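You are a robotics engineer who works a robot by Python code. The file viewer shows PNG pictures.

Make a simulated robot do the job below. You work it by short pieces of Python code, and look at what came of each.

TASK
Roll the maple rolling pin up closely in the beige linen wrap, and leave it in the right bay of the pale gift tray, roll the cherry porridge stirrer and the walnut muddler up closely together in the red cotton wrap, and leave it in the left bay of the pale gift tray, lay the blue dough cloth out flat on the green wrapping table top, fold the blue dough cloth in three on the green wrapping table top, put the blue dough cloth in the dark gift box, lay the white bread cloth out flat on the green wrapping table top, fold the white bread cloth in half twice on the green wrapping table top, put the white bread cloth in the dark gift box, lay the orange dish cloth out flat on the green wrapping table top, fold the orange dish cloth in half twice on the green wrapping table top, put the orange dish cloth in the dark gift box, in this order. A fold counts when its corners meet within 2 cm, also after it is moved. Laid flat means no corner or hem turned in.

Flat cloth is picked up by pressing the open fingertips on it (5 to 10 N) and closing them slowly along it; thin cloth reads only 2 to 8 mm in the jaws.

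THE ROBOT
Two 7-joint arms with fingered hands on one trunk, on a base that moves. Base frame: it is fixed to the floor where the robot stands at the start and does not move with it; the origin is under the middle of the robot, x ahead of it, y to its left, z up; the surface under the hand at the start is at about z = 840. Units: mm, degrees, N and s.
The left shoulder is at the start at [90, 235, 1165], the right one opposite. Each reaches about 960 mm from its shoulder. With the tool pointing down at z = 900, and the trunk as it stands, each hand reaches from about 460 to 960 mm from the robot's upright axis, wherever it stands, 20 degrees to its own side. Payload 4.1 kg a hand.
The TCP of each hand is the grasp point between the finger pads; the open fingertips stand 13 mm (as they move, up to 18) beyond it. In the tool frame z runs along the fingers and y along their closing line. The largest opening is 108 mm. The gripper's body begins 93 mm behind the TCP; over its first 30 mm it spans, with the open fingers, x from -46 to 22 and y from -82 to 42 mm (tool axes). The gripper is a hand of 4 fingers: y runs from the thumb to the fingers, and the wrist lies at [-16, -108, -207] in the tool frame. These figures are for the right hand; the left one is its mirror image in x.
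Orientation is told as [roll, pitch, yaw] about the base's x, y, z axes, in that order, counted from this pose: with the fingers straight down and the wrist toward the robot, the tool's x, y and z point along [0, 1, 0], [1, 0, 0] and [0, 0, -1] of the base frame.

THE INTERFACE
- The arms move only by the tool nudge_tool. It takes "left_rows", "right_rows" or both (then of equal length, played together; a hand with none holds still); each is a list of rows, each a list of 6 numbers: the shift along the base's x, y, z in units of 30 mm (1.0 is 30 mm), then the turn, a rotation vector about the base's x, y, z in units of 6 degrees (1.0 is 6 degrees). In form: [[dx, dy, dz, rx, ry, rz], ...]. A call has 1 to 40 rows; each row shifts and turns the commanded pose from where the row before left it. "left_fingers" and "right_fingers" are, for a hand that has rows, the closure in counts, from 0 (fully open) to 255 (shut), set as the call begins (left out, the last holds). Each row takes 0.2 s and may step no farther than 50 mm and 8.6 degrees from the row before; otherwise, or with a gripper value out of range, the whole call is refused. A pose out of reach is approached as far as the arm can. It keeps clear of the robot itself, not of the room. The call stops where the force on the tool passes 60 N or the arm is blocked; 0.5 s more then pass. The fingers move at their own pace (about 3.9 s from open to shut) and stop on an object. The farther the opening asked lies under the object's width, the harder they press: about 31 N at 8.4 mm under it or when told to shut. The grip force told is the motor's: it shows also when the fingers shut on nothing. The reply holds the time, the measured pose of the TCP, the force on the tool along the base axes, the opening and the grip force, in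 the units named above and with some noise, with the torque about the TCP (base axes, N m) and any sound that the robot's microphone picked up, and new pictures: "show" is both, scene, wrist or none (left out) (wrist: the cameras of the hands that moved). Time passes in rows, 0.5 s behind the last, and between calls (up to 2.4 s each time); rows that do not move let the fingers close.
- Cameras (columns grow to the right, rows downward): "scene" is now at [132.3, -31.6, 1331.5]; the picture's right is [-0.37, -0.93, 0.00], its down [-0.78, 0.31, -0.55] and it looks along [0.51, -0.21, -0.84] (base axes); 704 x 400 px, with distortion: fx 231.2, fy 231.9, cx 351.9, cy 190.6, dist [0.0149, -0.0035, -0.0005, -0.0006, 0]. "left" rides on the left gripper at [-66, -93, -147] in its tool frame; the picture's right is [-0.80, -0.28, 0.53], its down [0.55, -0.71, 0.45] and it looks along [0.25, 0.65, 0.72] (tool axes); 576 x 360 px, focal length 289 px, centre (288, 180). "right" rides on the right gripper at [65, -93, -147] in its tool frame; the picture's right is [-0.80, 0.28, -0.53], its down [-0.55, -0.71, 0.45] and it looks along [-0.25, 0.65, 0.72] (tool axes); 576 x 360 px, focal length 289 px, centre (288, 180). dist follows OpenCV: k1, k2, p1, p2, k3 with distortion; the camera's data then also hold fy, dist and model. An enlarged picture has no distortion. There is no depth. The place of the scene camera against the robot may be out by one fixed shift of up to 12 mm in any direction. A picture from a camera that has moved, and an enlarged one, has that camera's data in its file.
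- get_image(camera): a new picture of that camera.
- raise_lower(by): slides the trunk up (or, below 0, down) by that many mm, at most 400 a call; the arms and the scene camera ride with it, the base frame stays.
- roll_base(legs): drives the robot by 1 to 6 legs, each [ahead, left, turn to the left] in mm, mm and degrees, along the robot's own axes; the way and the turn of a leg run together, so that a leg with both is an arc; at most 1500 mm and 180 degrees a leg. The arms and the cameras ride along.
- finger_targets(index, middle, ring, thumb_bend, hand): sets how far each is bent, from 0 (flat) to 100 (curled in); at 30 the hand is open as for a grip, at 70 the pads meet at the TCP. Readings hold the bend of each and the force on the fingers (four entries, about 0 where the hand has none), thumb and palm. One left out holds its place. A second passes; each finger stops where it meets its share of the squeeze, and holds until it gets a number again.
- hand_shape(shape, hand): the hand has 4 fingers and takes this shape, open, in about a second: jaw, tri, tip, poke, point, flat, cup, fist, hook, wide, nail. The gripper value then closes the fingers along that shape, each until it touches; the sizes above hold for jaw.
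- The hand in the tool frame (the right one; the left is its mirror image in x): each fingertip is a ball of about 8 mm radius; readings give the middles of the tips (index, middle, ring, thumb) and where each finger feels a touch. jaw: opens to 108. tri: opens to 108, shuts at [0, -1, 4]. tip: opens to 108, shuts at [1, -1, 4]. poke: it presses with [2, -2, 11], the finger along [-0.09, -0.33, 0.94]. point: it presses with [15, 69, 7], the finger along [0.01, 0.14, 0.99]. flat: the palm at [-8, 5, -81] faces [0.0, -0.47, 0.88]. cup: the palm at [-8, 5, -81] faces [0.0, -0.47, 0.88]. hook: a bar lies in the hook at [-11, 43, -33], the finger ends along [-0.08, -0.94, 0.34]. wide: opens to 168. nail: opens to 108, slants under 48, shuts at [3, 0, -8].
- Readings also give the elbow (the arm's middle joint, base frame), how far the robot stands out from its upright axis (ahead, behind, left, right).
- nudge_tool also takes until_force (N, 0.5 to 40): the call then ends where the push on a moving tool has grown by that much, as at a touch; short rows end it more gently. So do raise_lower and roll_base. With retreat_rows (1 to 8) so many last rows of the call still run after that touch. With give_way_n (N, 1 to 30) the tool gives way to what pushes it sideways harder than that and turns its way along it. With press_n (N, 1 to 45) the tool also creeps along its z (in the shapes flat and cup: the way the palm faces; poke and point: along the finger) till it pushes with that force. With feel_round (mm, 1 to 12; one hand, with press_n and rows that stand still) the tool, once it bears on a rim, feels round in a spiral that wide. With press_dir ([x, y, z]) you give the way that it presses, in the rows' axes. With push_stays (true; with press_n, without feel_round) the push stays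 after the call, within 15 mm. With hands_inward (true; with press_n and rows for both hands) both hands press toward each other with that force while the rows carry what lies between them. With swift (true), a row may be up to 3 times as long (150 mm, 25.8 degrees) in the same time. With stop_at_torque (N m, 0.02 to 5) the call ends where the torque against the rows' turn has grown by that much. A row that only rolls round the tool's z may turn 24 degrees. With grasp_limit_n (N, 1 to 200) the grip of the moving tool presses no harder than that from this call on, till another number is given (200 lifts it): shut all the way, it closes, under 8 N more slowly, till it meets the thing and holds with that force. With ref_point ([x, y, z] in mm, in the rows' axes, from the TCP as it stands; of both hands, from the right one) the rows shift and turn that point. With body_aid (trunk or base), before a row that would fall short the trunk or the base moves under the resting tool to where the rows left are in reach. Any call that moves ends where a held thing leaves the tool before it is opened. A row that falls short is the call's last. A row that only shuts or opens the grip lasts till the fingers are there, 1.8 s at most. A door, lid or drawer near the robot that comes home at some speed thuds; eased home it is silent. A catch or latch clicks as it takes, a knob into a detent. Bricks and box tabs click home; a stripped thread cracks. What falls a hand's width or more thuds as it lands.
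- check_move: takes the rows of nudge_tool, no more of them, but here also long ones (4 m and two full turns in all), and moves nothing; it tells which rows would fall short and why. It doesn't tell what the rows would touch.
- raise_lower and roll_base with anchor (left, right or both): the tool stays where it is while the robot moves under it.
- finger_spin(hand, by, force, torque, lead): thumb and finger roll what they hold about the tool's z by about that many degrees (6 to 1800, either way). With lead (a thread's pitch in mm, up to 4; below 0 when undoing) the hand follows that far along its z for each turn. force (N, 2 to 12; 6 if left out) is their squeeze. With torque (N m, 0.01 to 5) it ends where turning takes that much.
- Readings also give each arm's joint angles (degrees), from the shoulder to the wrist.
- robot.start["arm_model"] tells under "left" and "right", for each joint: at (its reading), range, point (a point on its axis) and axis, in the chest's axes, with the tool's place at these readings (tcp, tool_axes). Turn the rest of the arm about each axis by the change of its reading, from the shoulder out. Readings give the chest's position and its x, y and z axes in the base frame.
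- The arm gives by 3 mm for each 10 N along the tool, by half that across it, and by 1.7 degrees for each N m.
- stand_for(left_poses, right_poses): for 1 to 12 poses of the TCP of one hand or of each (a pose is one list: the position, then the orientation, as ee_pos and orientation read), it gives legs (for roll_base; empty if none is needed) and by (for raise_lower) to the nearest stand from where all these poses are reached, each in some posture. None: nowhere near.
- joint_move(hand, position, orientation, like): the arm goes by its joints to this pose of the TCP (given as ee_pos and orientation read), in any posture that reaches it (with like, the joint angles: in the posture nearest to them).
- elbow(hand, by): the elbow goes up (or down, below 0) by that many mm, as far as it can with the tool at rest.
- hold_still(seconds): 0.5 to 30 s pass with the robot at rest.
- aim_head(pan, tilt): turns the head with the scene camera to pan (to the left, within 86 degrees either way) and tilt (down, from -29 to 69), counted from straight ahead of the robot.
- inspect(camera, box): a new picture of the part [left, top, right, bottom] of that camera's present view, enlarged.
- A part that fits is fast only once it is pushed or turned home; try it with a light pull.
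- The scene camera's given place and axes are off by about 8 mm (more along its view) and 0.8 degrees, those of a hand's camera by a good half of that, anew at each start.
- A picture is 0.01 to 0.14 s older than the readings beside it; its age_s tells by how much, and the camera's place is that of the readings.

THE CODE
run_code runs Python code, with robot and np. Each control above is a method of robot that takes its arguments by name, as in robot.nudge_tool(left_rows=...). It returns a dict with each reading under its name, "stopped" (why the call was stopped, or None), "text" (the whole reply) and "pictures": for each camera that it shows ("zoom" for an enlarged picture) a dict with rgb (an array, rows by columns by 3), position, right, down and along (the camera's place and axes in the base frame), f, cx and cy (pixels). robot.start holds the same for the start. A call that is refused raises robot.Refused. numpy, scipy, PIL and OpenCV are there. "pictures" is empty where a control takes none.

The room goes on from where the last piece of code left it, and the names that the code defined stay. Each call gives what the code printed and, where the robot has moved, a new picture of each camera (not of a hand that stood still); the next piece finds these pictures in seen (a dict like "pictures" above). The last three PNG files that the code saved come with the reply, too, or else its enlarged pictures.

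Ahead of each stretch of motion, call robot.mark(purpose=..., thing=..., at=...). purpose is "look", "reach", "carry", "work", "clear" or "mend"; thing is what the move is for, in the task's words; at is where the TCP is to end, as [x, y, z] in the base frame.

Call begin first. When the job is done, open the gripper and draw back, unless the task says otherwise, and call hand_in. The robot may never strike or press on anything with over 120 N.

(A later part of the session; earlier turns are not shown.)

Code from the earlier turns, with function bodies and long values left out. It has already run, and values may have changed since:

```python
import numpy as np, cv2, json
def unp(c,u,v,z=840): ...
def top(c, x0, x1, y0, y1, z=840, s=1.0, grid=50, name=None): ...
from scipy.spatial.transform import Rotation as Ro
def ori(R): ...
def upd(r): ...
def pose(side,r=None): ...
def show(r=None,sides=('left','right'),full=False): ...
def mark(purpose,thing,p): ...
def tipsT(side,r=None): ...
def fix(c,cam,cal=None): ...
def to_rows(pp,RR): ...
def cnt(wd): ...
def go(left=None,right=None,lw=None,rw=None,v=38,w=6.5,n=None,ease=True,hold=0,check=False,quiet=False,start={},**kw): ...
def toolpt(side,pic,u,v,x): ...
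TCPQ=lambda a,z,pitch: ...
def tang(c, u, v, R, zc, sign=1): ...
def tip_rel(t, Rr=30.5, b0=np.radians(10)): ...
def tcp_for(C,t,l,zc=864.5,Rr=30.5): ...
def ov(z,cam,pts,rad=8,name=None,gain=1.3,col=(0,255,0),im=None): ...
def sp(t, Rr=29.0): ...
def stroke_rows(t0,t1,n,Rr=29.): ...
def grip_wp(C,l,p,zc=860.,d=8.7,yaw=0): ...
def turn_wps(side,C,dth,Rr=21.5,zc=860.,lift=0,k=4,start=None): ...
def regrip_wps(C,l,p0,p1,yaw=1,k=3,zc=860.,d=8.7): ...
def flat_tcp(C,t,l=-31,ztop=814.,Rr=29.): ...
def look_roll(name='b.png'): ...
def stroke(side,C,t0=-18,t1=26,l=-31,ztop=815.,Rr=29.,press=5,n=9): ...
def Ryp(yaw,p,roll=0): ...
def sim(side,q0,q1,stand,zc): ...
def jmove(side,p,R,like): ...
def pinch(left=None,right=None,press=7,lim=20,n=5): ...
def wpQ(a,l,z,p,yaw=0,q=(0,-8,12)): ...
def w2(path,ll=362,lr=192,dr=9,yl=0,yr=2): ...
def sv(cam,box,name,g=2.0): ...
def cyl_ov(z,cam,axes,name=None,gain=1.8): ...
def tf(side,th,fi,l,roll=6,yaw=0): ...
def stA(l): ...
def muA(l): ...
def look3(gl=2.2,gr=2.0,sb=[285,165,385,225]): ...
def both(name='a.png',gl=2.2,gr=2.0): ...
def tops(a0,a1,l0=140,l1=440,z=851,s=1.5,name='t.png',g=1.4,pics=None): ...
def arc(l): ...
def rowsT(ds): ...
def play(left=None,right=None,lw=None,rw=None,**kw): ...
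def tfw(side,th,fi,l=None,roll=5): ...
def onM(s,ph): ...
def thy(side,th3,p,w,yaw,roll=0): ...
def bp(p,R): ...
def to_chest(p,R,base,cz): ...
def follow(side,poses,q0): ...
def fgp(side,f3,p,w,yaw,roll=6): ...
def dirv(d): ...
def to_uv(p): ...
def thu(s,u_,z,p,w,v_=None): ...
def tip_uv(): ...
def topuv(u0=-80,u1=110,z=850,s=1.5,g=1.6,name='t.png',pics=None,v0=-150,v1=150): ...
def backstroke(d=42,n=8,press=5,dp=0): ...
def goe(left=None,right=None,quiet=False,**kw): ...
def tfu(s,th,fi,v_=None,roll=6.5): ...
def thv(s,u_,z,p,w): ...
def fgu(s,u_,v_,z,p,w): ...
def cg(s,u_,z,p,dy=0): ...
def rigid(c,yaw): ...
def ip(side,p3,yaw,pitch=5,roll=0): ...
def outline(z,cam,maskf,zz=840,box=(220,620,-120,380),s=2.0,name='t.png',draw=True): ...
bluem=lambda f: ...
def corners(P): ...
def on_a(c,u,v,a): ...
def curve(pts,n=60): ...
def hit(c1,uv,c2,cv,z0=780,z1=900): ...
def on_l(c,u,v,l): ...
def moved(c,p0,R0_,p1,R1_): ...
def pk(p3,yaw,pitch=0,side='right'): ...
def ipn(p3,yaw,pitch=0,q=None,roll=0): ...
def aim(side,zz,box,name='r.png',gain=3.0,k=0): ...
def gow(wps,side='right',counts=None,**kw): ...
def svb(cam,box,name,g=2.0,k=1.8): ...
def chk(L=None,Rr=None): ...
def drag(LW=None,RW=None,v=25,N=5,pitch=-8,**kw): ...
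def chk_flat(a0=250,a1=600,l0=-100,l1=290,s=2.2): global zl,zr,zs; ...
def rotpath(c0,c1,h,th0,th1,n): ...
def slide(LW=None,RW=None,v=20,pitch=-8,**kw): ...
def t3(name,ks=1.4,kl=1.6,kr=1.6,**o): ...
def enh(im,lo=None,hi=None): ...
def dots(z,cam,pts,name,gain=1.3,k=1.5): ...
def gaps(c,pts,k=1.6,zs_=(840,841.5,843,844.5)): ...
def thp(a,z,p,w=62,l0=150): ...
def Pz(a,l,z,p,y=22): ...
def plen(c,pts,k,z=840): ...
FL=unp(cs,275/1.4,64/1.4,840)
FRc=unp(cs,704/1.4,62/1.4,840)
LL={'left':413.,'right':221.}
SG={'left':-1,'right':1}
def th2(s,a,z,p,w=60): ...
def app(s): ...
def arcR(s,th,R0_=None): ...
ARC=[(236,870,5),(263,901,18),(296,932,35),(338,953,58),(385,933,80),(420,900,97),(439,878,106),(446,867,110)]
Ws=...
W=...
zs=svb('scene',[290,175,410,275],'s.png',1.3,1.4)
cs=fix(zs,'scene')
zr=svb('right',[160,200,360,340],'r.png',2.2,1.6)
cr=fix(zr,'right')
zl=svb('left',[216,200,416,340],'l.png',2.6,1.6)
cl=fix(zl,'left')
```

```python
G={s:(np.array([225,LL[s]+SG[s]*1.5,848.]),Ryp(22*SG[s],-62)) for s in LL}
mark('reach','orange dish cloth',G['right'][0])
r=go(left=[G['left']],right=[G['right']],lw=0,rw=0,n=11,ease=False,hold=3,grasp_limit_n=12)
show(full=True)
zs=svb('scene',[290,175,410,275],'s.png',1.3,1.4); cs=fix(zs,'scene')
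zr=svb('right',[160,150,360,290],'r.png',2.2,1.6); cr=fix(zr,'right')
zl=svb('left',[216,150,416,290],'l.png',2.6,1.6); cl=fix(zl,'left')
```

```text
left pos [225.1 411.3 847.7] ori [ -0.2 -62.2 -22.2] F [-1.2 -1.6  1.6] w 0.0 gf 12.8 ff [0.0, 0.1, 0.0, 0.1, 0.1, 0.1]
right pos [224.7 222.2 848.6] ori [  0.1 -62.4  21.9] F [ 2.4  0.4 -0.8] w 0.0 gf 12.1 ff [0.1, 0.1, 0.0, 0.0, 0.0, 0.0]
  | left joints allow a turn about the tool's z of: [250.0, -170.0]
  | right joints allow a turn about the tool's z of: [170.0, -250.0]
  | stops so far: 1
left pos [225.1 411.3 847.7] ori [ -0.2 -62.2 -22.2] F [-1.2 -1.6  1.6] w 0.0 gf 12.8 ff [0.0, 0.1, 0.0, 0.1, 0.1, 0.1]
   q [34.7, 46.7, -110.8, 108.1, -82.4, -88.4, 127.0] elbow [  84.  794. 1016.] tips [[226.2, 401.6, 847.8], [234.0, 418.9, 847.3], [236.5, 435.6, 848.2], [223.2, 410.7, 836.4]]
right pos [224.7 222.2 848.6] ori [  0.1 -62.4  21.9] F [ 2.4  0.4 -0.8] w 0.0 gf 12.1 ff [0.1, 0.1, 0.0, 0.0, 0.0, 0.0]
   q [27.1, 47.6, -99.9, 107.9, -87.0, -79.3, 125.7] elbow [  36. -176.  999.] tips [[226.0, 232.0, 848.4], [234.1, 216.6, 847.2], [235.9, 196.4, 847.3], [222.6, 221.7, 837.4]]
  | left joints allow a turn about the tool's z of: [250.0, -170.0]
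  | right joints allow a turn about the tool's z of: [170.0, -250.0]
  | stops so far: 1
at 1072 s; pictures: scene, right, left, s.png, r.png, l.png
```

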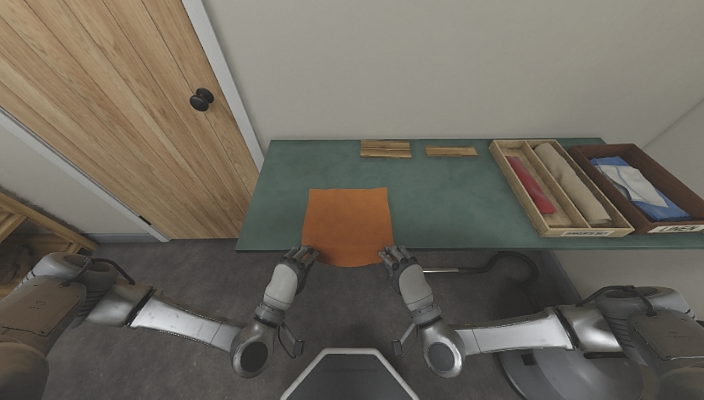

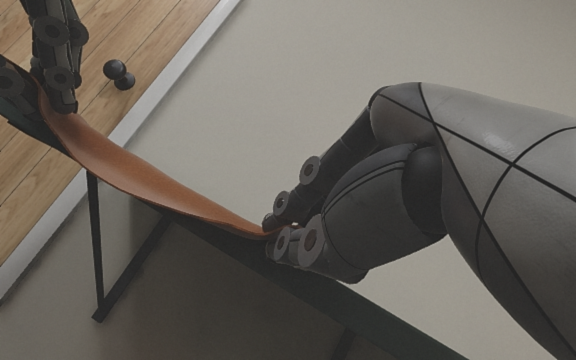

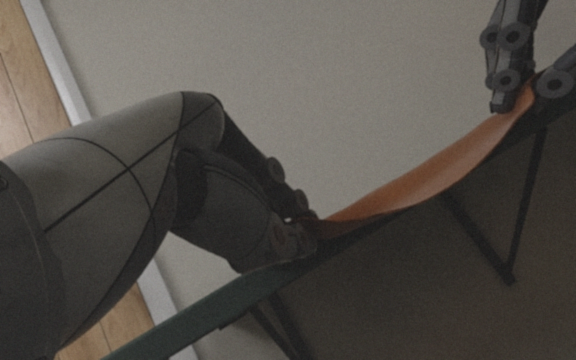

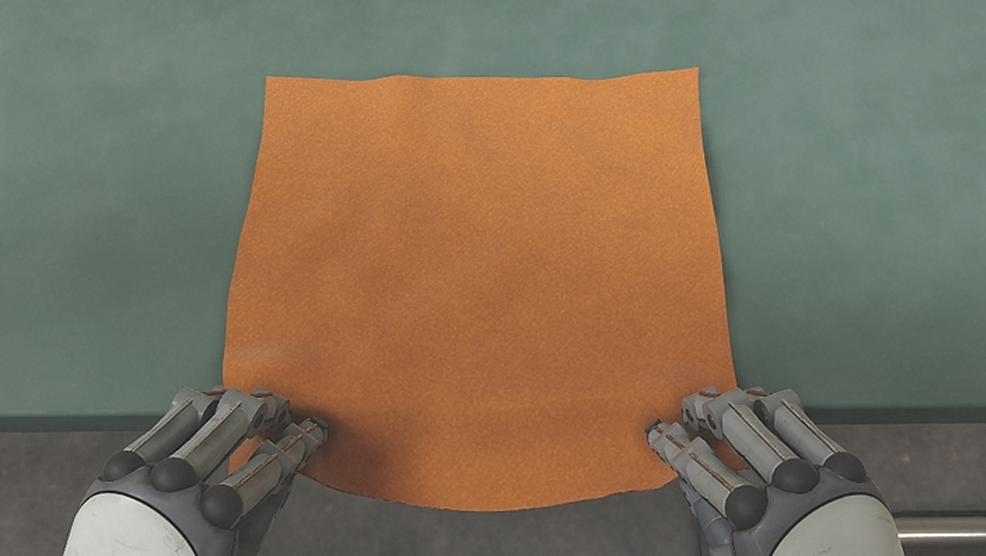

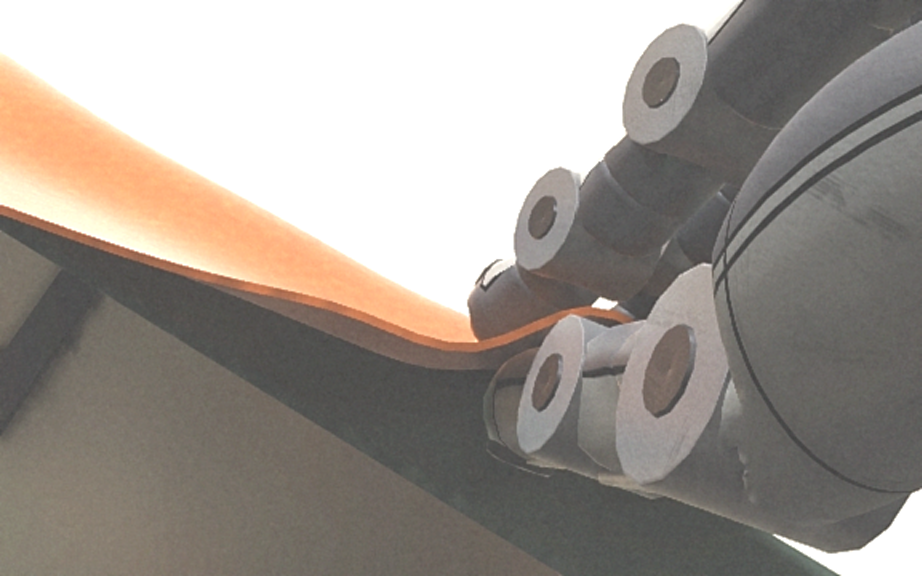

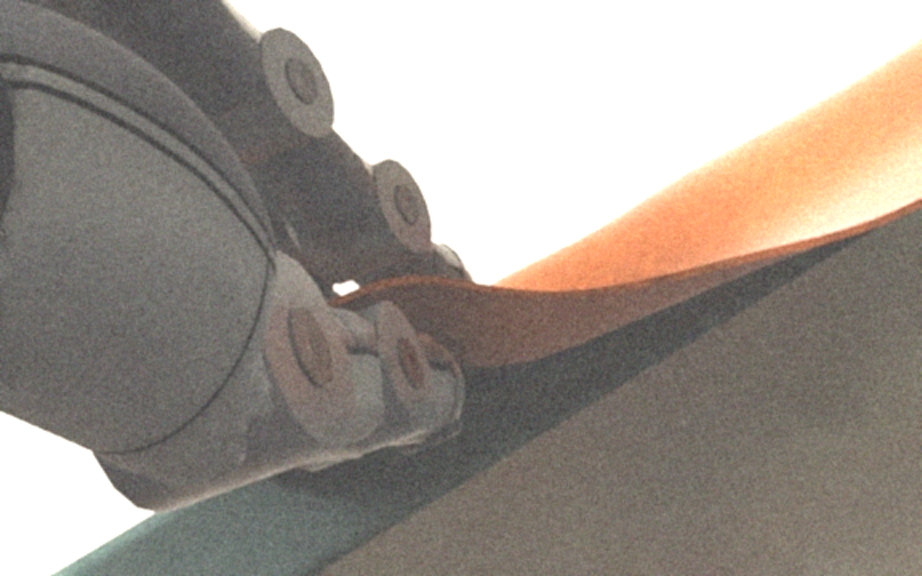

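```python
FL=unp(cs,266/1.4,76/1.4,840); FRc=unp(cs,698/1.4,68/1.4,840); print(FL,FRc)
END={'left':FL[0]-29,'right':FRc[0]-25}; LS={'left':414.,'right':221.}
def arcW(s,pts):
    W=[]
    for f,z,t in pts:
        W.append((np.array([225+(END[s]-225)*f,G[s][0][1]+(LS[s]-G[s][0][1])*min(1,f*4),z]),arcR(s,t)))
    return W
PTS=[(.05,870,5),(.17,900,18),(.32,928,35),(.51,946,58),(.72,930,80),(.88,902,96)]
mark('work','orange dish cloth',(END['right'],221,871))
r=go(left=arcW('left',PTS),right=arcW('right',PTS),v=17,w=6,hold=1)
zs=svb('scene',[290,150,410,250],'s.png',1.3,1.4); cs=fix(zs,'scene')
zr=svb('right',[0,0,576,360],'r.png',1.7,1.6); cr=fix(zr,'right')
zl=svb('left',[0,0,576,360],'l.png',2.1,1.6); cl=fix(zl,'left')
```

```text
[453.83567363 448.9679719  840.        ] [459.33566032 191.45560571 840.        ]
left pos [400.3 414.7 902.2] ori [-25.8  31.6 -11.9] F [-0.5 -0.4  1.7] w 0.0 gf 12.3 ff [0.0, 0.1, 0.0, 0.0, 0.0, 0.0]
right pos [409.  221.2 901.9] ori [25.9 32.  11.8] F [2.1 1.7 0.6] w 0.0 gf 12.2 ff [0.0, 0.0, 0.0, 0.1, 0.0, 0.0]
  | left joints allow a turn about the tool's z of: [120.0, -130.0]
  | right joints allow a turn about the tool's z of: [120.0, -110.0]
  | stops so far: 1
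at 1077 s; pictures: scene, right, left, s.png, r.png, l.png
```

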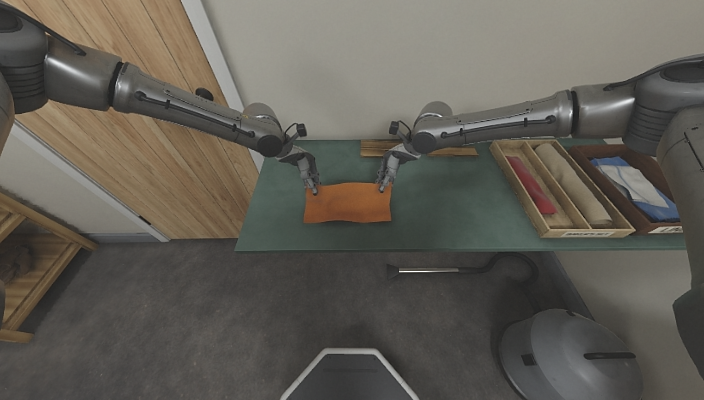

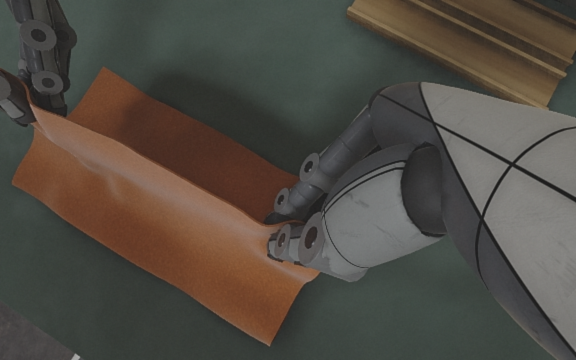

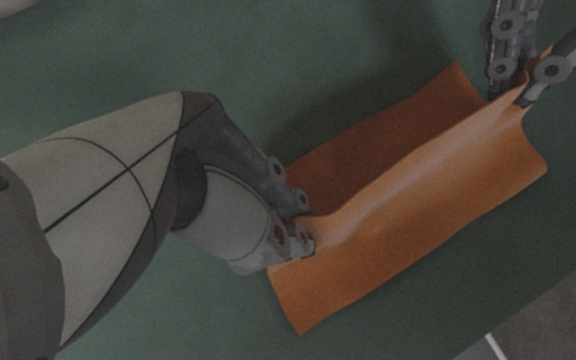

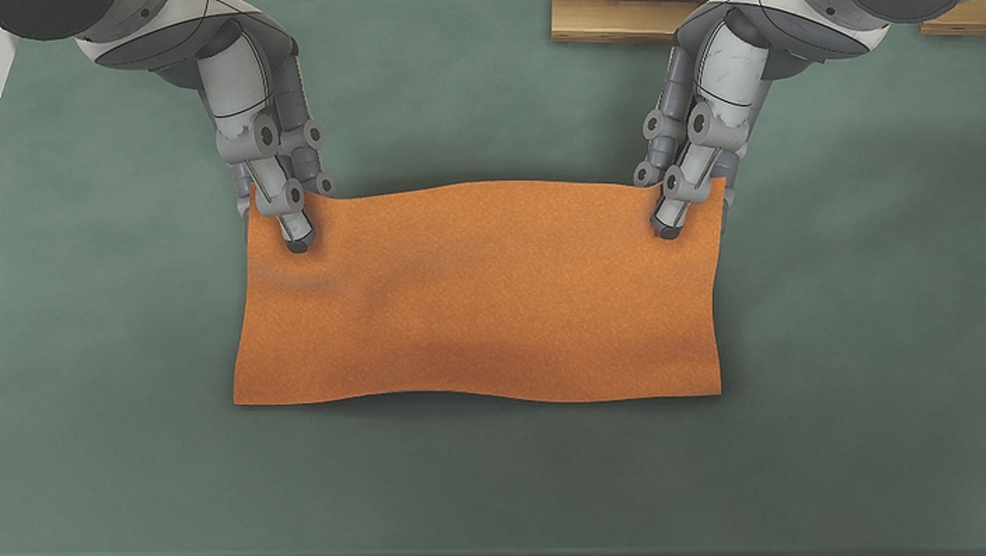

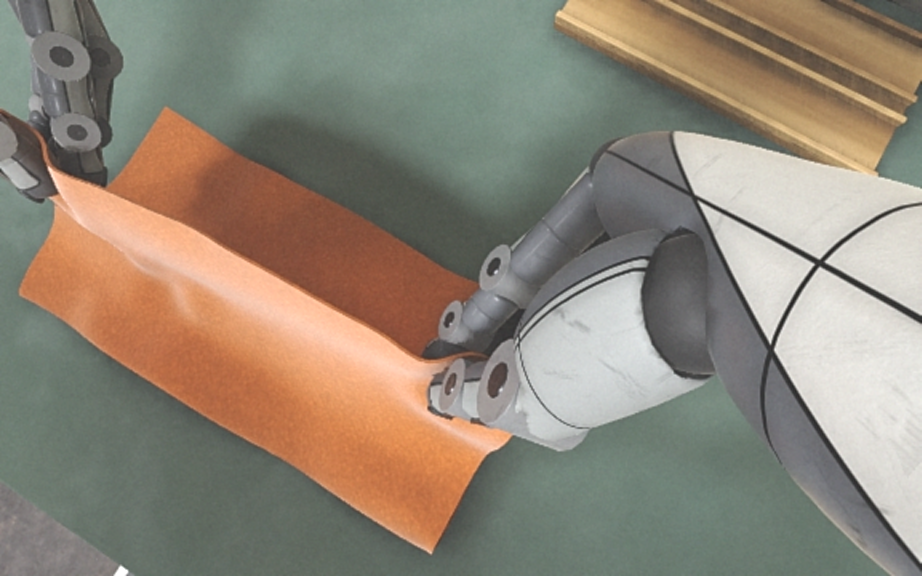

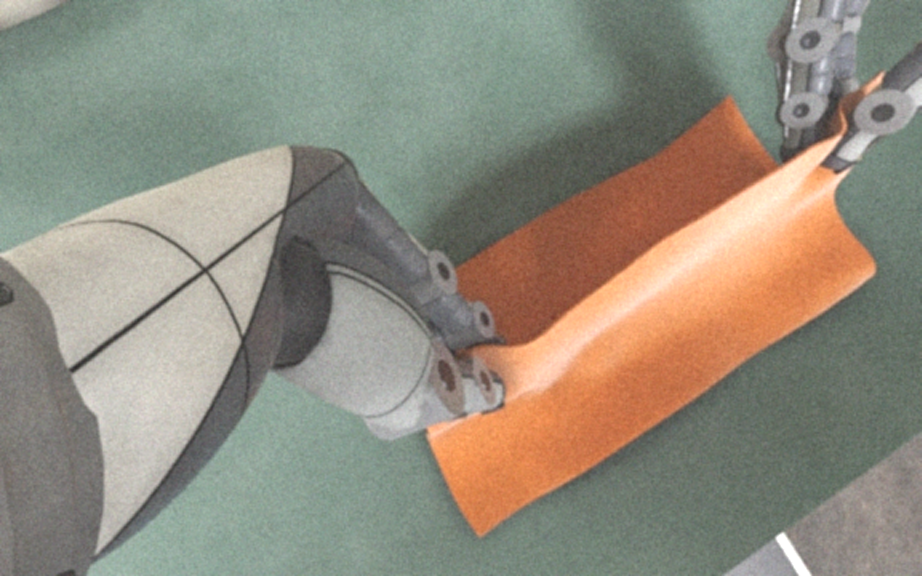

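```python
print('far-left',unp(cr,166/1.6,107/1.6,840).round(1),'far-right',unp(cl,729/1.6,96/1.6,840).round(1))
cR=t3('held right',s=(725,177),l=(884,71))
t3('crease right',s=(721,394),r=(432,554),l=(874,272)); t3('crease left',s=(234,404),r=(20,294),l=(480,536))
for s in LL: print(s,pose(s)[0].round(1),tipsT(s).round(1).tolist())
zs2=svb('scene',[298,172,328,202],'s.png',1.5,1.4)
zs3=svb('scene',[370,170,400,200],'s2.png',1.5,1.4)
```

```text
far-left [454.9 448.3 840. ] far-right [459. 194. 840.]
held right [420.3 190.6 912.1] [[-0.5, 0.9], [0.6, -1.1]]
crease right [328.7 192.4 846.4] [[1.8, -2.5], [1.2, -1.4], [-0.4, 3.6]]
crease left [324.3 449.6 843.8] [[1.8, -1.6], [0.3, 2.3], [-2.8, 1.0]]
left [400.3 414.7 902.2] [[401.3, 402.8, 900.6], [398.0, 422.2, 894.5], [399.7, 439.1, 891.0], [389.3, 414.1, 905.3]]
right [409.  221.2 901.9] [[409.6, 231.8, 899.5], [407.8, 214.8, 892.7], [406.4, 195.4, 891.0], [400.4, 222.3, 903.0]]
at 1077 s; pictures: s.png, s2.png
```

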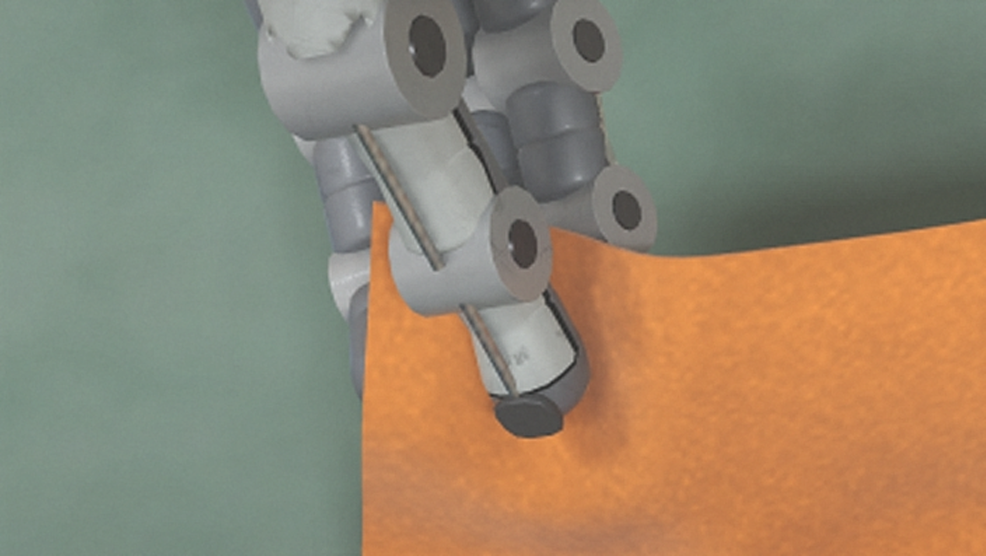

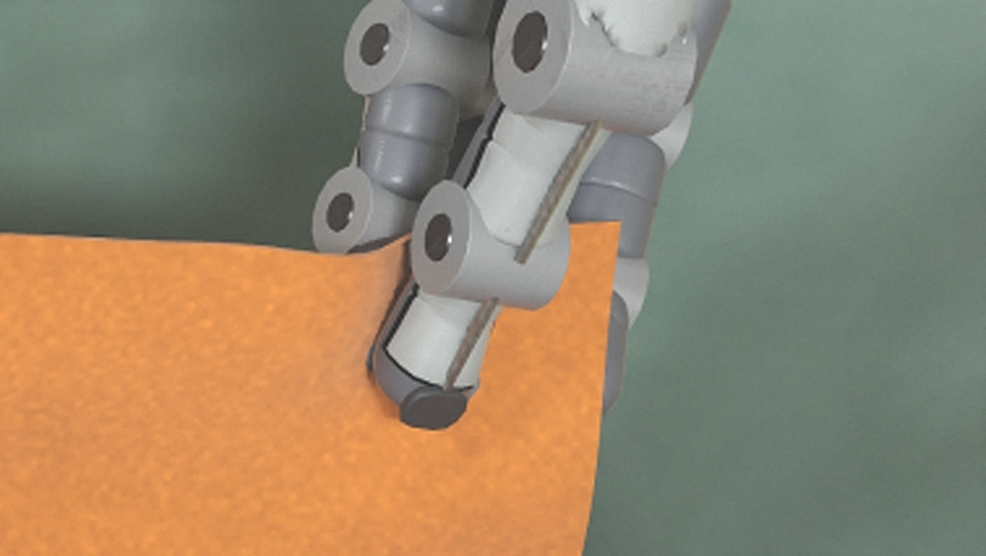

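```python
print([unp(cs,254/1.4,182/1.4,z).round(1) for z in (910,914,918)])
Lw=[(np.array([420,414,885.]),arcR('left',104)),(np.array([435,414,872.]),arcR('left',110))]
Rw=[(np.array([428,222,885.]),arcR('right',104)),(np.array([442,223,872.]),arcR('right',110))]
r=go(left=Lw,right=Rw,v=9,w=4,hold=1)
zs=svb('scene',[290,160,410,240],'s.png',1.3,1.4); cs=fix(zs,'scene')
zr=svb('right',[0,0,400,360],'r.png',1.7,1.6); cr=fix(zr,'right')
zl=svb('left',[176,0,576,360],'l.png',2.1,1.6); cl=fix(zl,'left')
```

```text
[array([420.1, 441.8, 910. ]), array([416.6, 440.8, 914. ]), array([413.2, 439.8, 918. ])]
left pos [435.2 413.4 871.7] ori [-30.1  45.2 -14.5] F [ 0.1 -0.3  2.2] w 0.0 gf 11.8 ff [0.0, 0.0, 0.0, 0.1, 0.0, 0.0]
right pos [442.2 222.8 872.6] ori [30.5 45.2 14.9] F [ 2.7  1.4 -1.7] w 0.0 gf 12.0 ff [0.1, 0.0, 0.0, 0.0, 0.1, 0.0]
  | left joints allow a turn about the tool's z of: [70.0, -80.0]
  | right joints allow a turn about the tool's z of: [70.0, -70.0]
  | stops so far: 1
at 1079 s; pictures: scene, right, left, s.png, r.png, l.png
```

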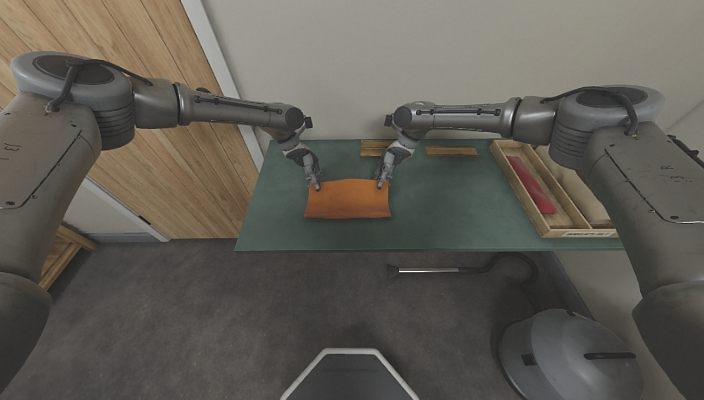

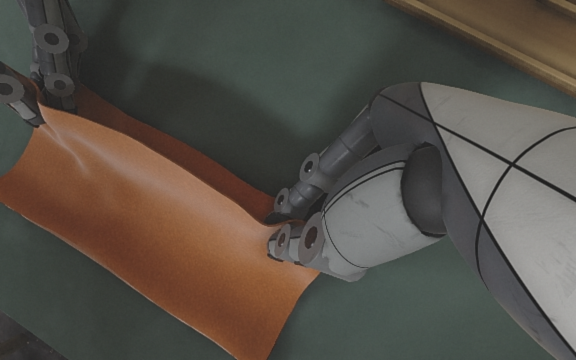

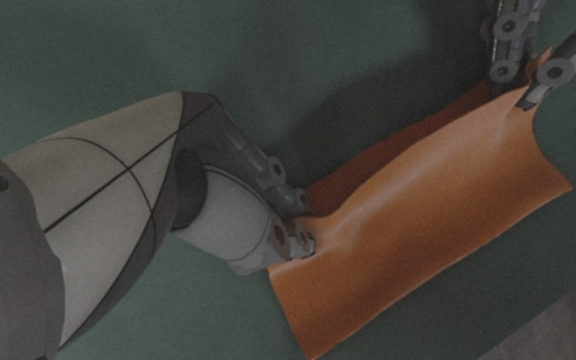

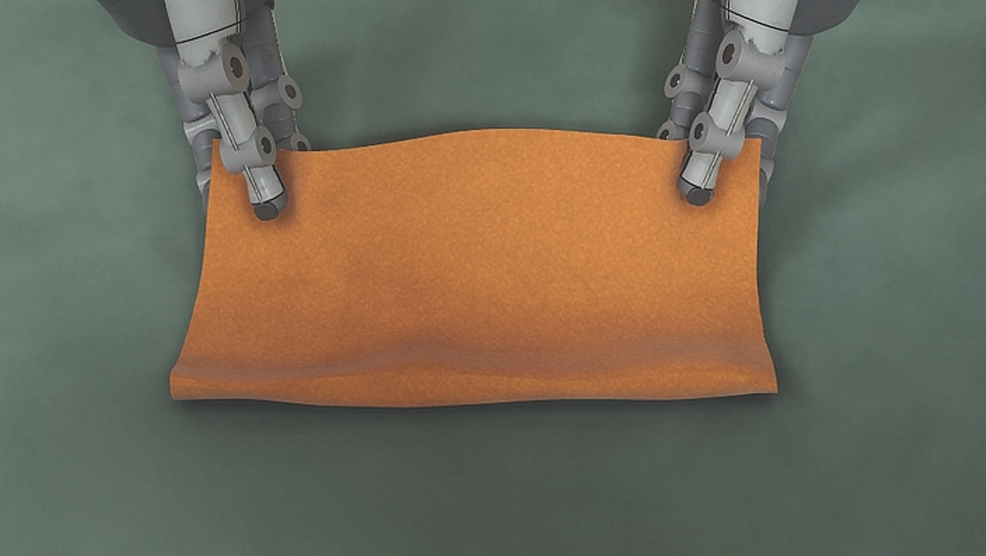

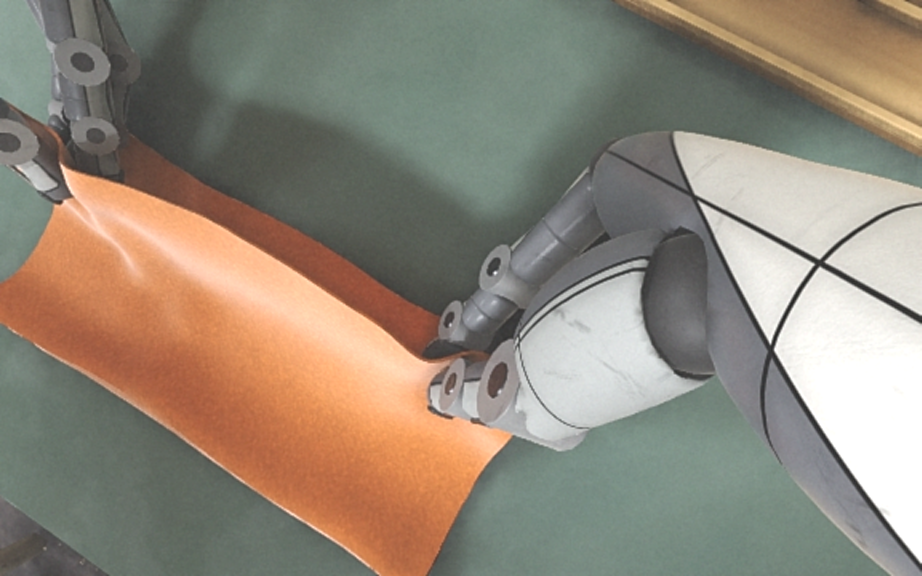

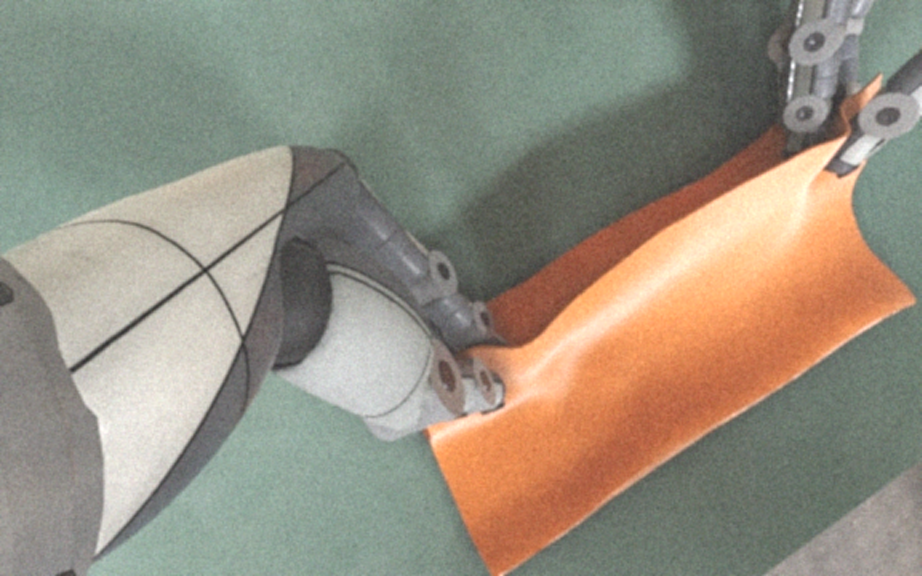

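```python
print('far-left',unp(cr,131/1.6,134/1.6,840).round(1),'far-right',unp(cl,779/1.6,124/1.6,840).round(1))
print('hem pts',unp(cr,300/1.6,228/1.6,840).round(1),unp(cr,430/1.6,312/1.6,840).round(1),unp(cl,500/1.6,295/1.6,840).round(1),unp(cl,660/1.6,197/1.6,840).round(1))
t3('held right',s=(762,138),l=(880,73))
t3('crease right',s=(777,391),l=(914,299))
print([unp(cs,213/1.4,139/1.4,z).round(1) for z in (875,880,885)],unp(cs,171/1.4,398/1.4,846).round(1))
```

```text
far-left [454.1 428.3 840. ] far-right [454.  210.8 840. ]
hem pts [455.2 325.1 840. ] [451.2 250.2 840. ] [448.4 380.9 840. ] [451.5 286.7 840. ]
held right [457.7 191.6 877.8] [[-1.0, 1.5], [1.4, -1.7]]
crease right [340.1 192.6 851.5] [[1.8, -1.7], [-1.6, 1.3]]
[array([461.4, 442.9, 875. ]), array([457. , 441.7, 880. ]), array([452.5, 440.6, 885. ])] [339.8 451.6 846. ]
at 1079 s; pictures: none, as the robot has not moved
```

```python
P0={s:pose(s)[0] for s in LL}
mark('clear','orange dish cloth',P0['right']+[45,-12,70])
r=go(left=[(P0['left']+[5,1,3],arcR('left',110))],right=[(P0['right']+[5,-1,3],arcR('right',110))],lw=24,rw=24,n=5,ease=False,quiet=True); print(r['stopped'])
W={s:[(P0[s]+[36,-SG[s]*4,8],arcR(s,108)),(P0[s]+[50,-SG[s]*8,35],arcR(s,100)),(P0[s]+[45,-SG[s]*12,70],arcR(s,88))] for s in LL}
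r=goe(left=W['left'],right=W['right'],v=13,w=5,hold=2)
zs=svb('scene',[290,160,410,240],'s.png',1.3,1.4); cs=fix(zs,'scene')
zr=svb('right',[0,60,400,360],'r.png',1.7,1.6); cr=fix(zr,'right')
zl=svb('left',[176,60,576,360],'l.png',2.1,1.6); cl=fix(zl,'left')
```

```text
None
left pos [480.7 425.6 941.8] ori [-24.1  24.2 -11.3] F [-0.5 -0.8  0.8] w 26.3 gf 0.1 ff [0.0, 0.0, 0.1, 0.0, 0.1, 0.0]
right pos [487.5 211.2 941.7] ori [24.3 24.1 11.2] F [1.7 0.8 1.3] w 22.9 gf 0.0 ff [0.0, 0.0, 0.0, 0.1, 0.0, 0.1]
  | left joints allow a turn about the tool's z of: [90.0, -110.0]
  | right joints allow a turn about the tool's z of: [110.0, -90.0]
  | stops so far: 1
at 1083 s; pictures: scene, right, left, s.png, r.png, l.png
```

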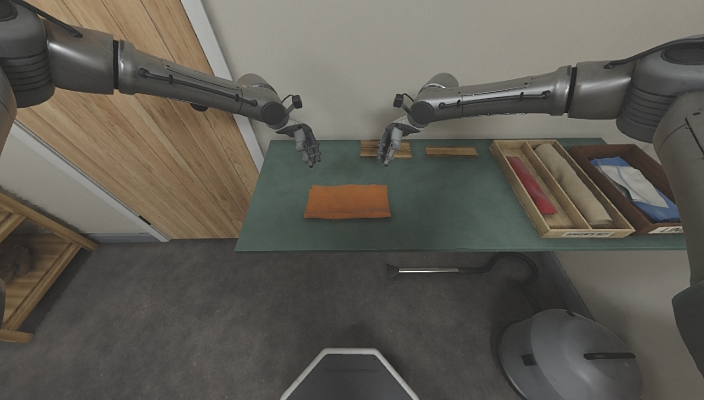

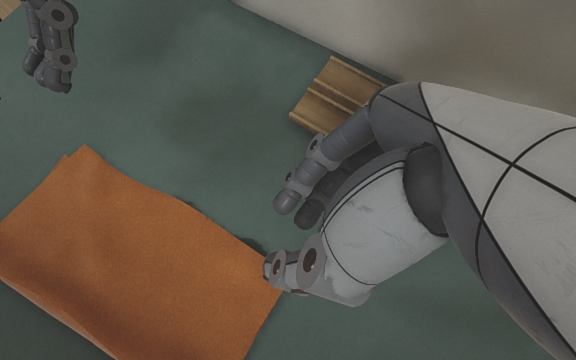

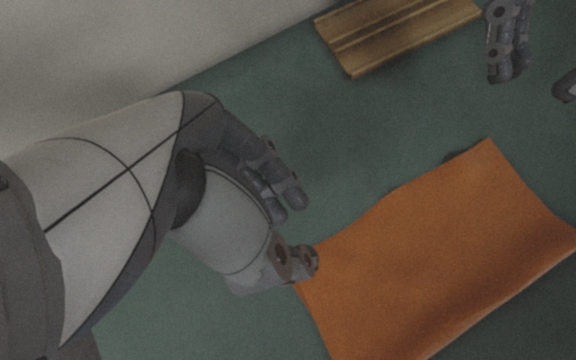

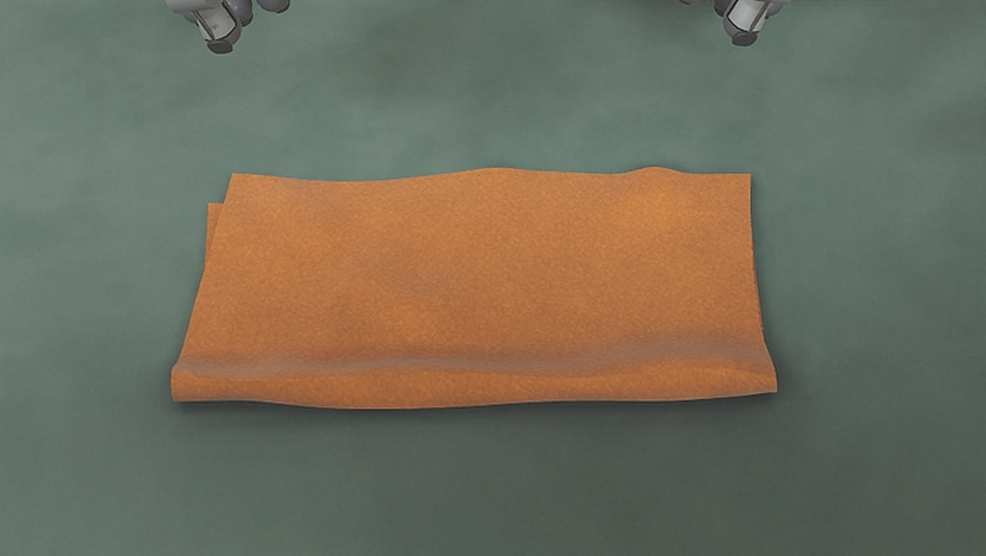

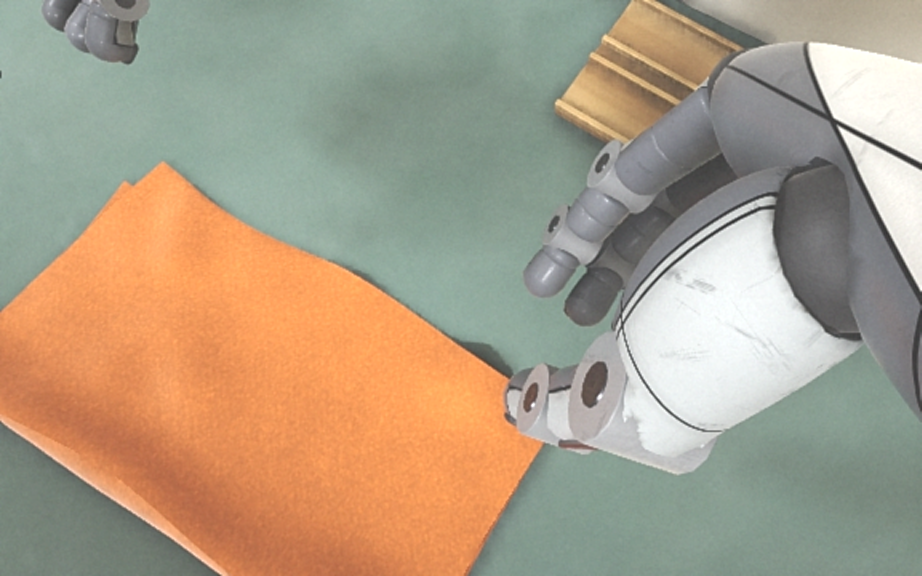

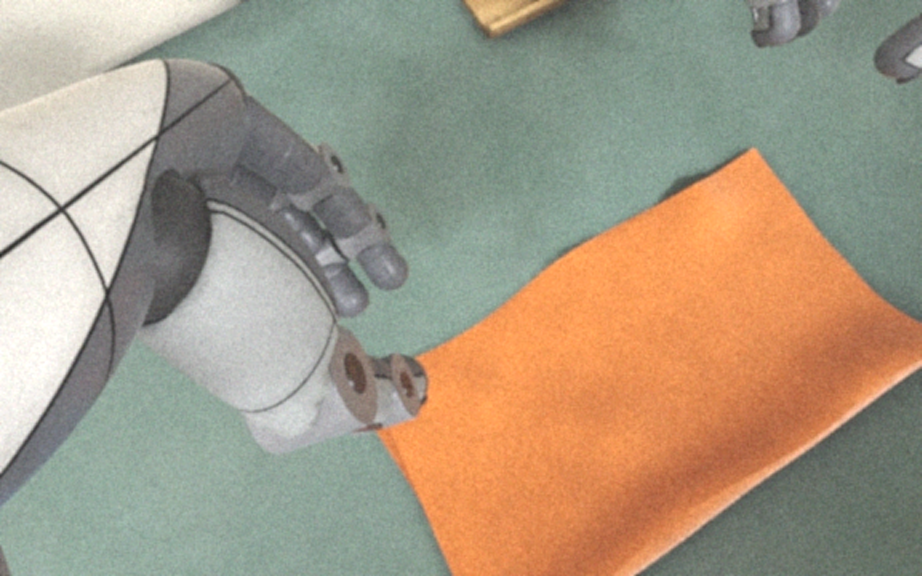

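```python
t3('top-left',s=(232,173),r=(163,161)); t3('low-left',s=(209,203),r=(125,181)); t3('top-right',s=(750,174),l=(754,148))
za=svb('scene',[378,178,398,222],'s.png',1.5,1.4); ca=fix(za,'scene')
top(cs,320,490,170,470,z=841,s=3.2,grid=10,name='t.png');
zr2=svb('right',[230,270,310,360],'r.png',1.7,1.6)
```

```text
top-left [472.7 440.3 839.5] [[-0.5, -0.5], [0.3, 0.5]]
low-left [453.8 449.3 839.8] [[-0.5, -0.6], [0.3, 0.6]]
top-right [470.3 190.7 839.7] [[-0.5, 0.6], [0.3, -0.6]]
at 1083 s; pictures: s.png, t.png, r.png
```

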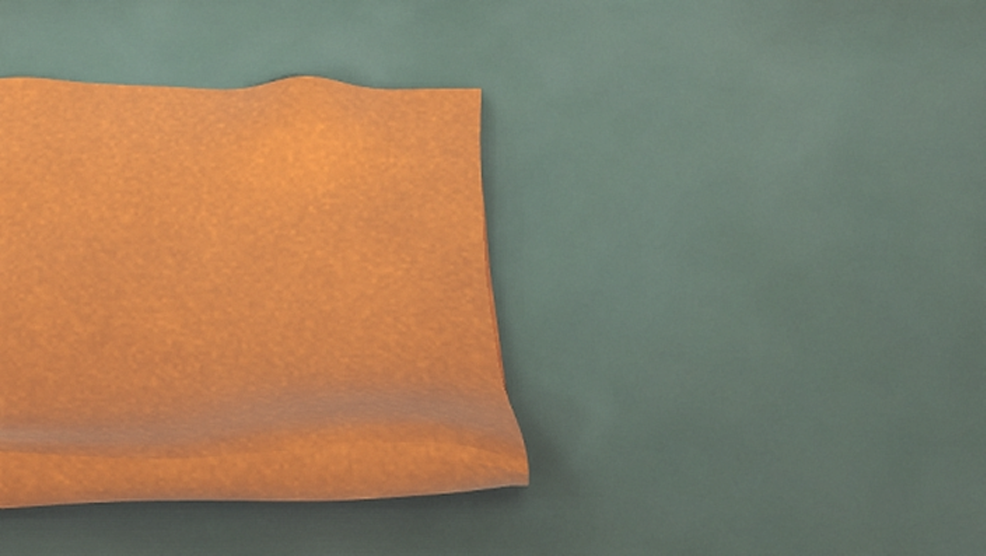

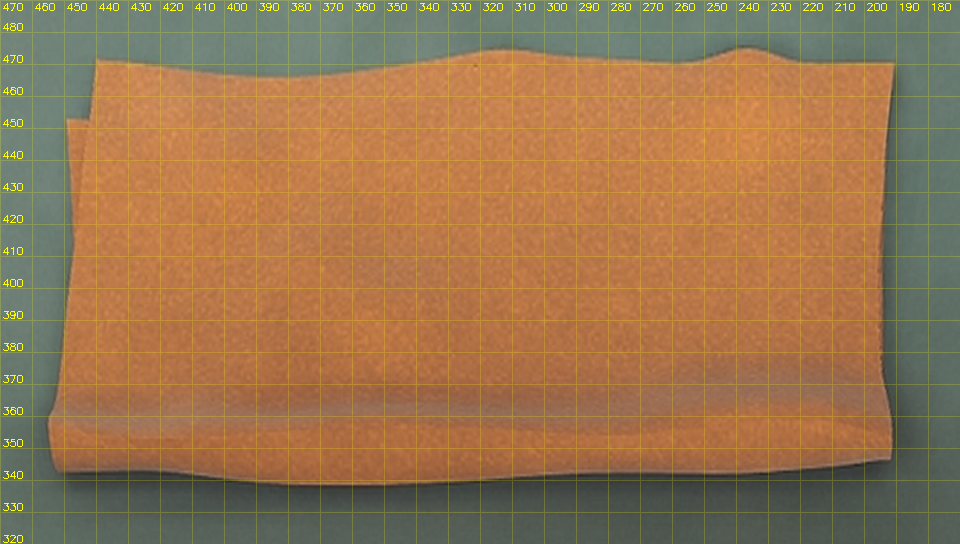

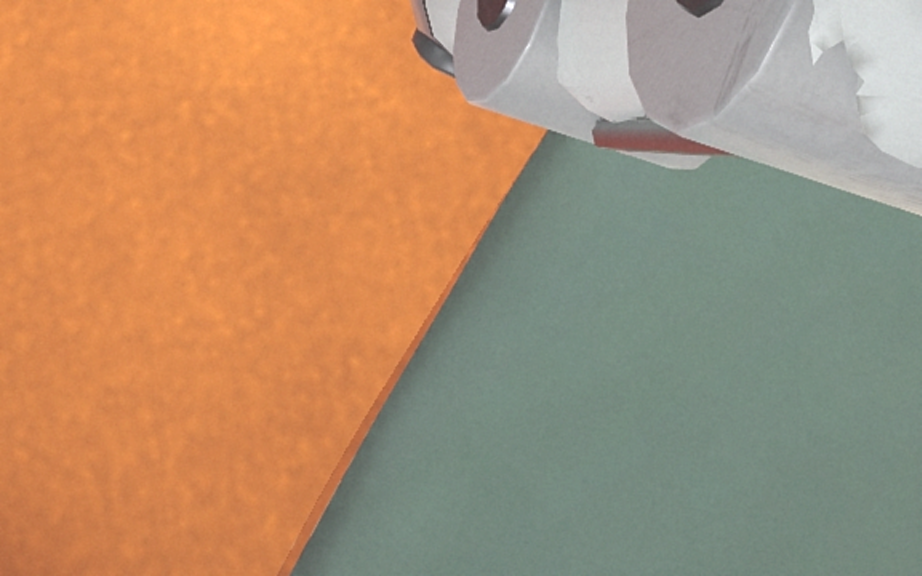

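```python
Lw=[ip('left',(410,410,915),-35,0),ip('left',(366,400,880),-58,-8),ip('left',(364,400,866),-60,-8)]
Rw=[ip('right',(410,232,915),35,0),ip('right',(368,243,880),58,-8),ip('right',(366,243,866),60,-8)]
chk(Lw,Rw)
mark('mend','orange dish cloth',Rw[-1][0])
r=upd(robot.hand_shape(shape='point',hand='right')); r=upd(robot.hand_shape(shape='point',hand='left'))
print(tipsT('left')[0].round(),tipsT('right')[0].round())
r=goe(left=Lw,right=Rw,v=24,w=7,hold=1)
print(tipsT('left')[0].round(1),tipsT('right')[0].round(1))
zs=svb('scene',[290,160,410,240],'s.png',1.3,1.4); cs=fix(zs,'scene')
zr=svb('right',[160,40,440,260],'r.png',1.7,1.6); cr=fix(zr,'right')
zl=svb('left',[136,40,416,260],'l.png',2.1,1.6); cl=fix(zl,'left')
```

```text
every row is in reach
[542. 398. 919.] [546. 237. 920.]
left pos [342.5 466.5 856.3] ori [ -0.3  -8.2 -60. ] F [-1.9 -0.2  1.9] w 0.0 gf 0.0 ff [0.0, 0.1, 0.0, 0.0, 0.0, 0.1]
right pos [345.1 176.8 856.4] ori [-0.1 -8.  60. ] F [ 0.5 -1.1  0.6] w 103.7 gf 0.0 ff [0.0, 0.1, 0.0, 0.1, 0.1, 0.0]
  | left joints allow a turn about the tool's z of: [290.0, -140.0]
  | right joints allow a turn about the tool's z of: [140.0, -300.0]
  | stops so far: 1
[362.8 400.5 865.9] [364.7 241.7 865.3]
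at 1090 s; pictures: scene, right, left, s.png, r.png, l.png
```

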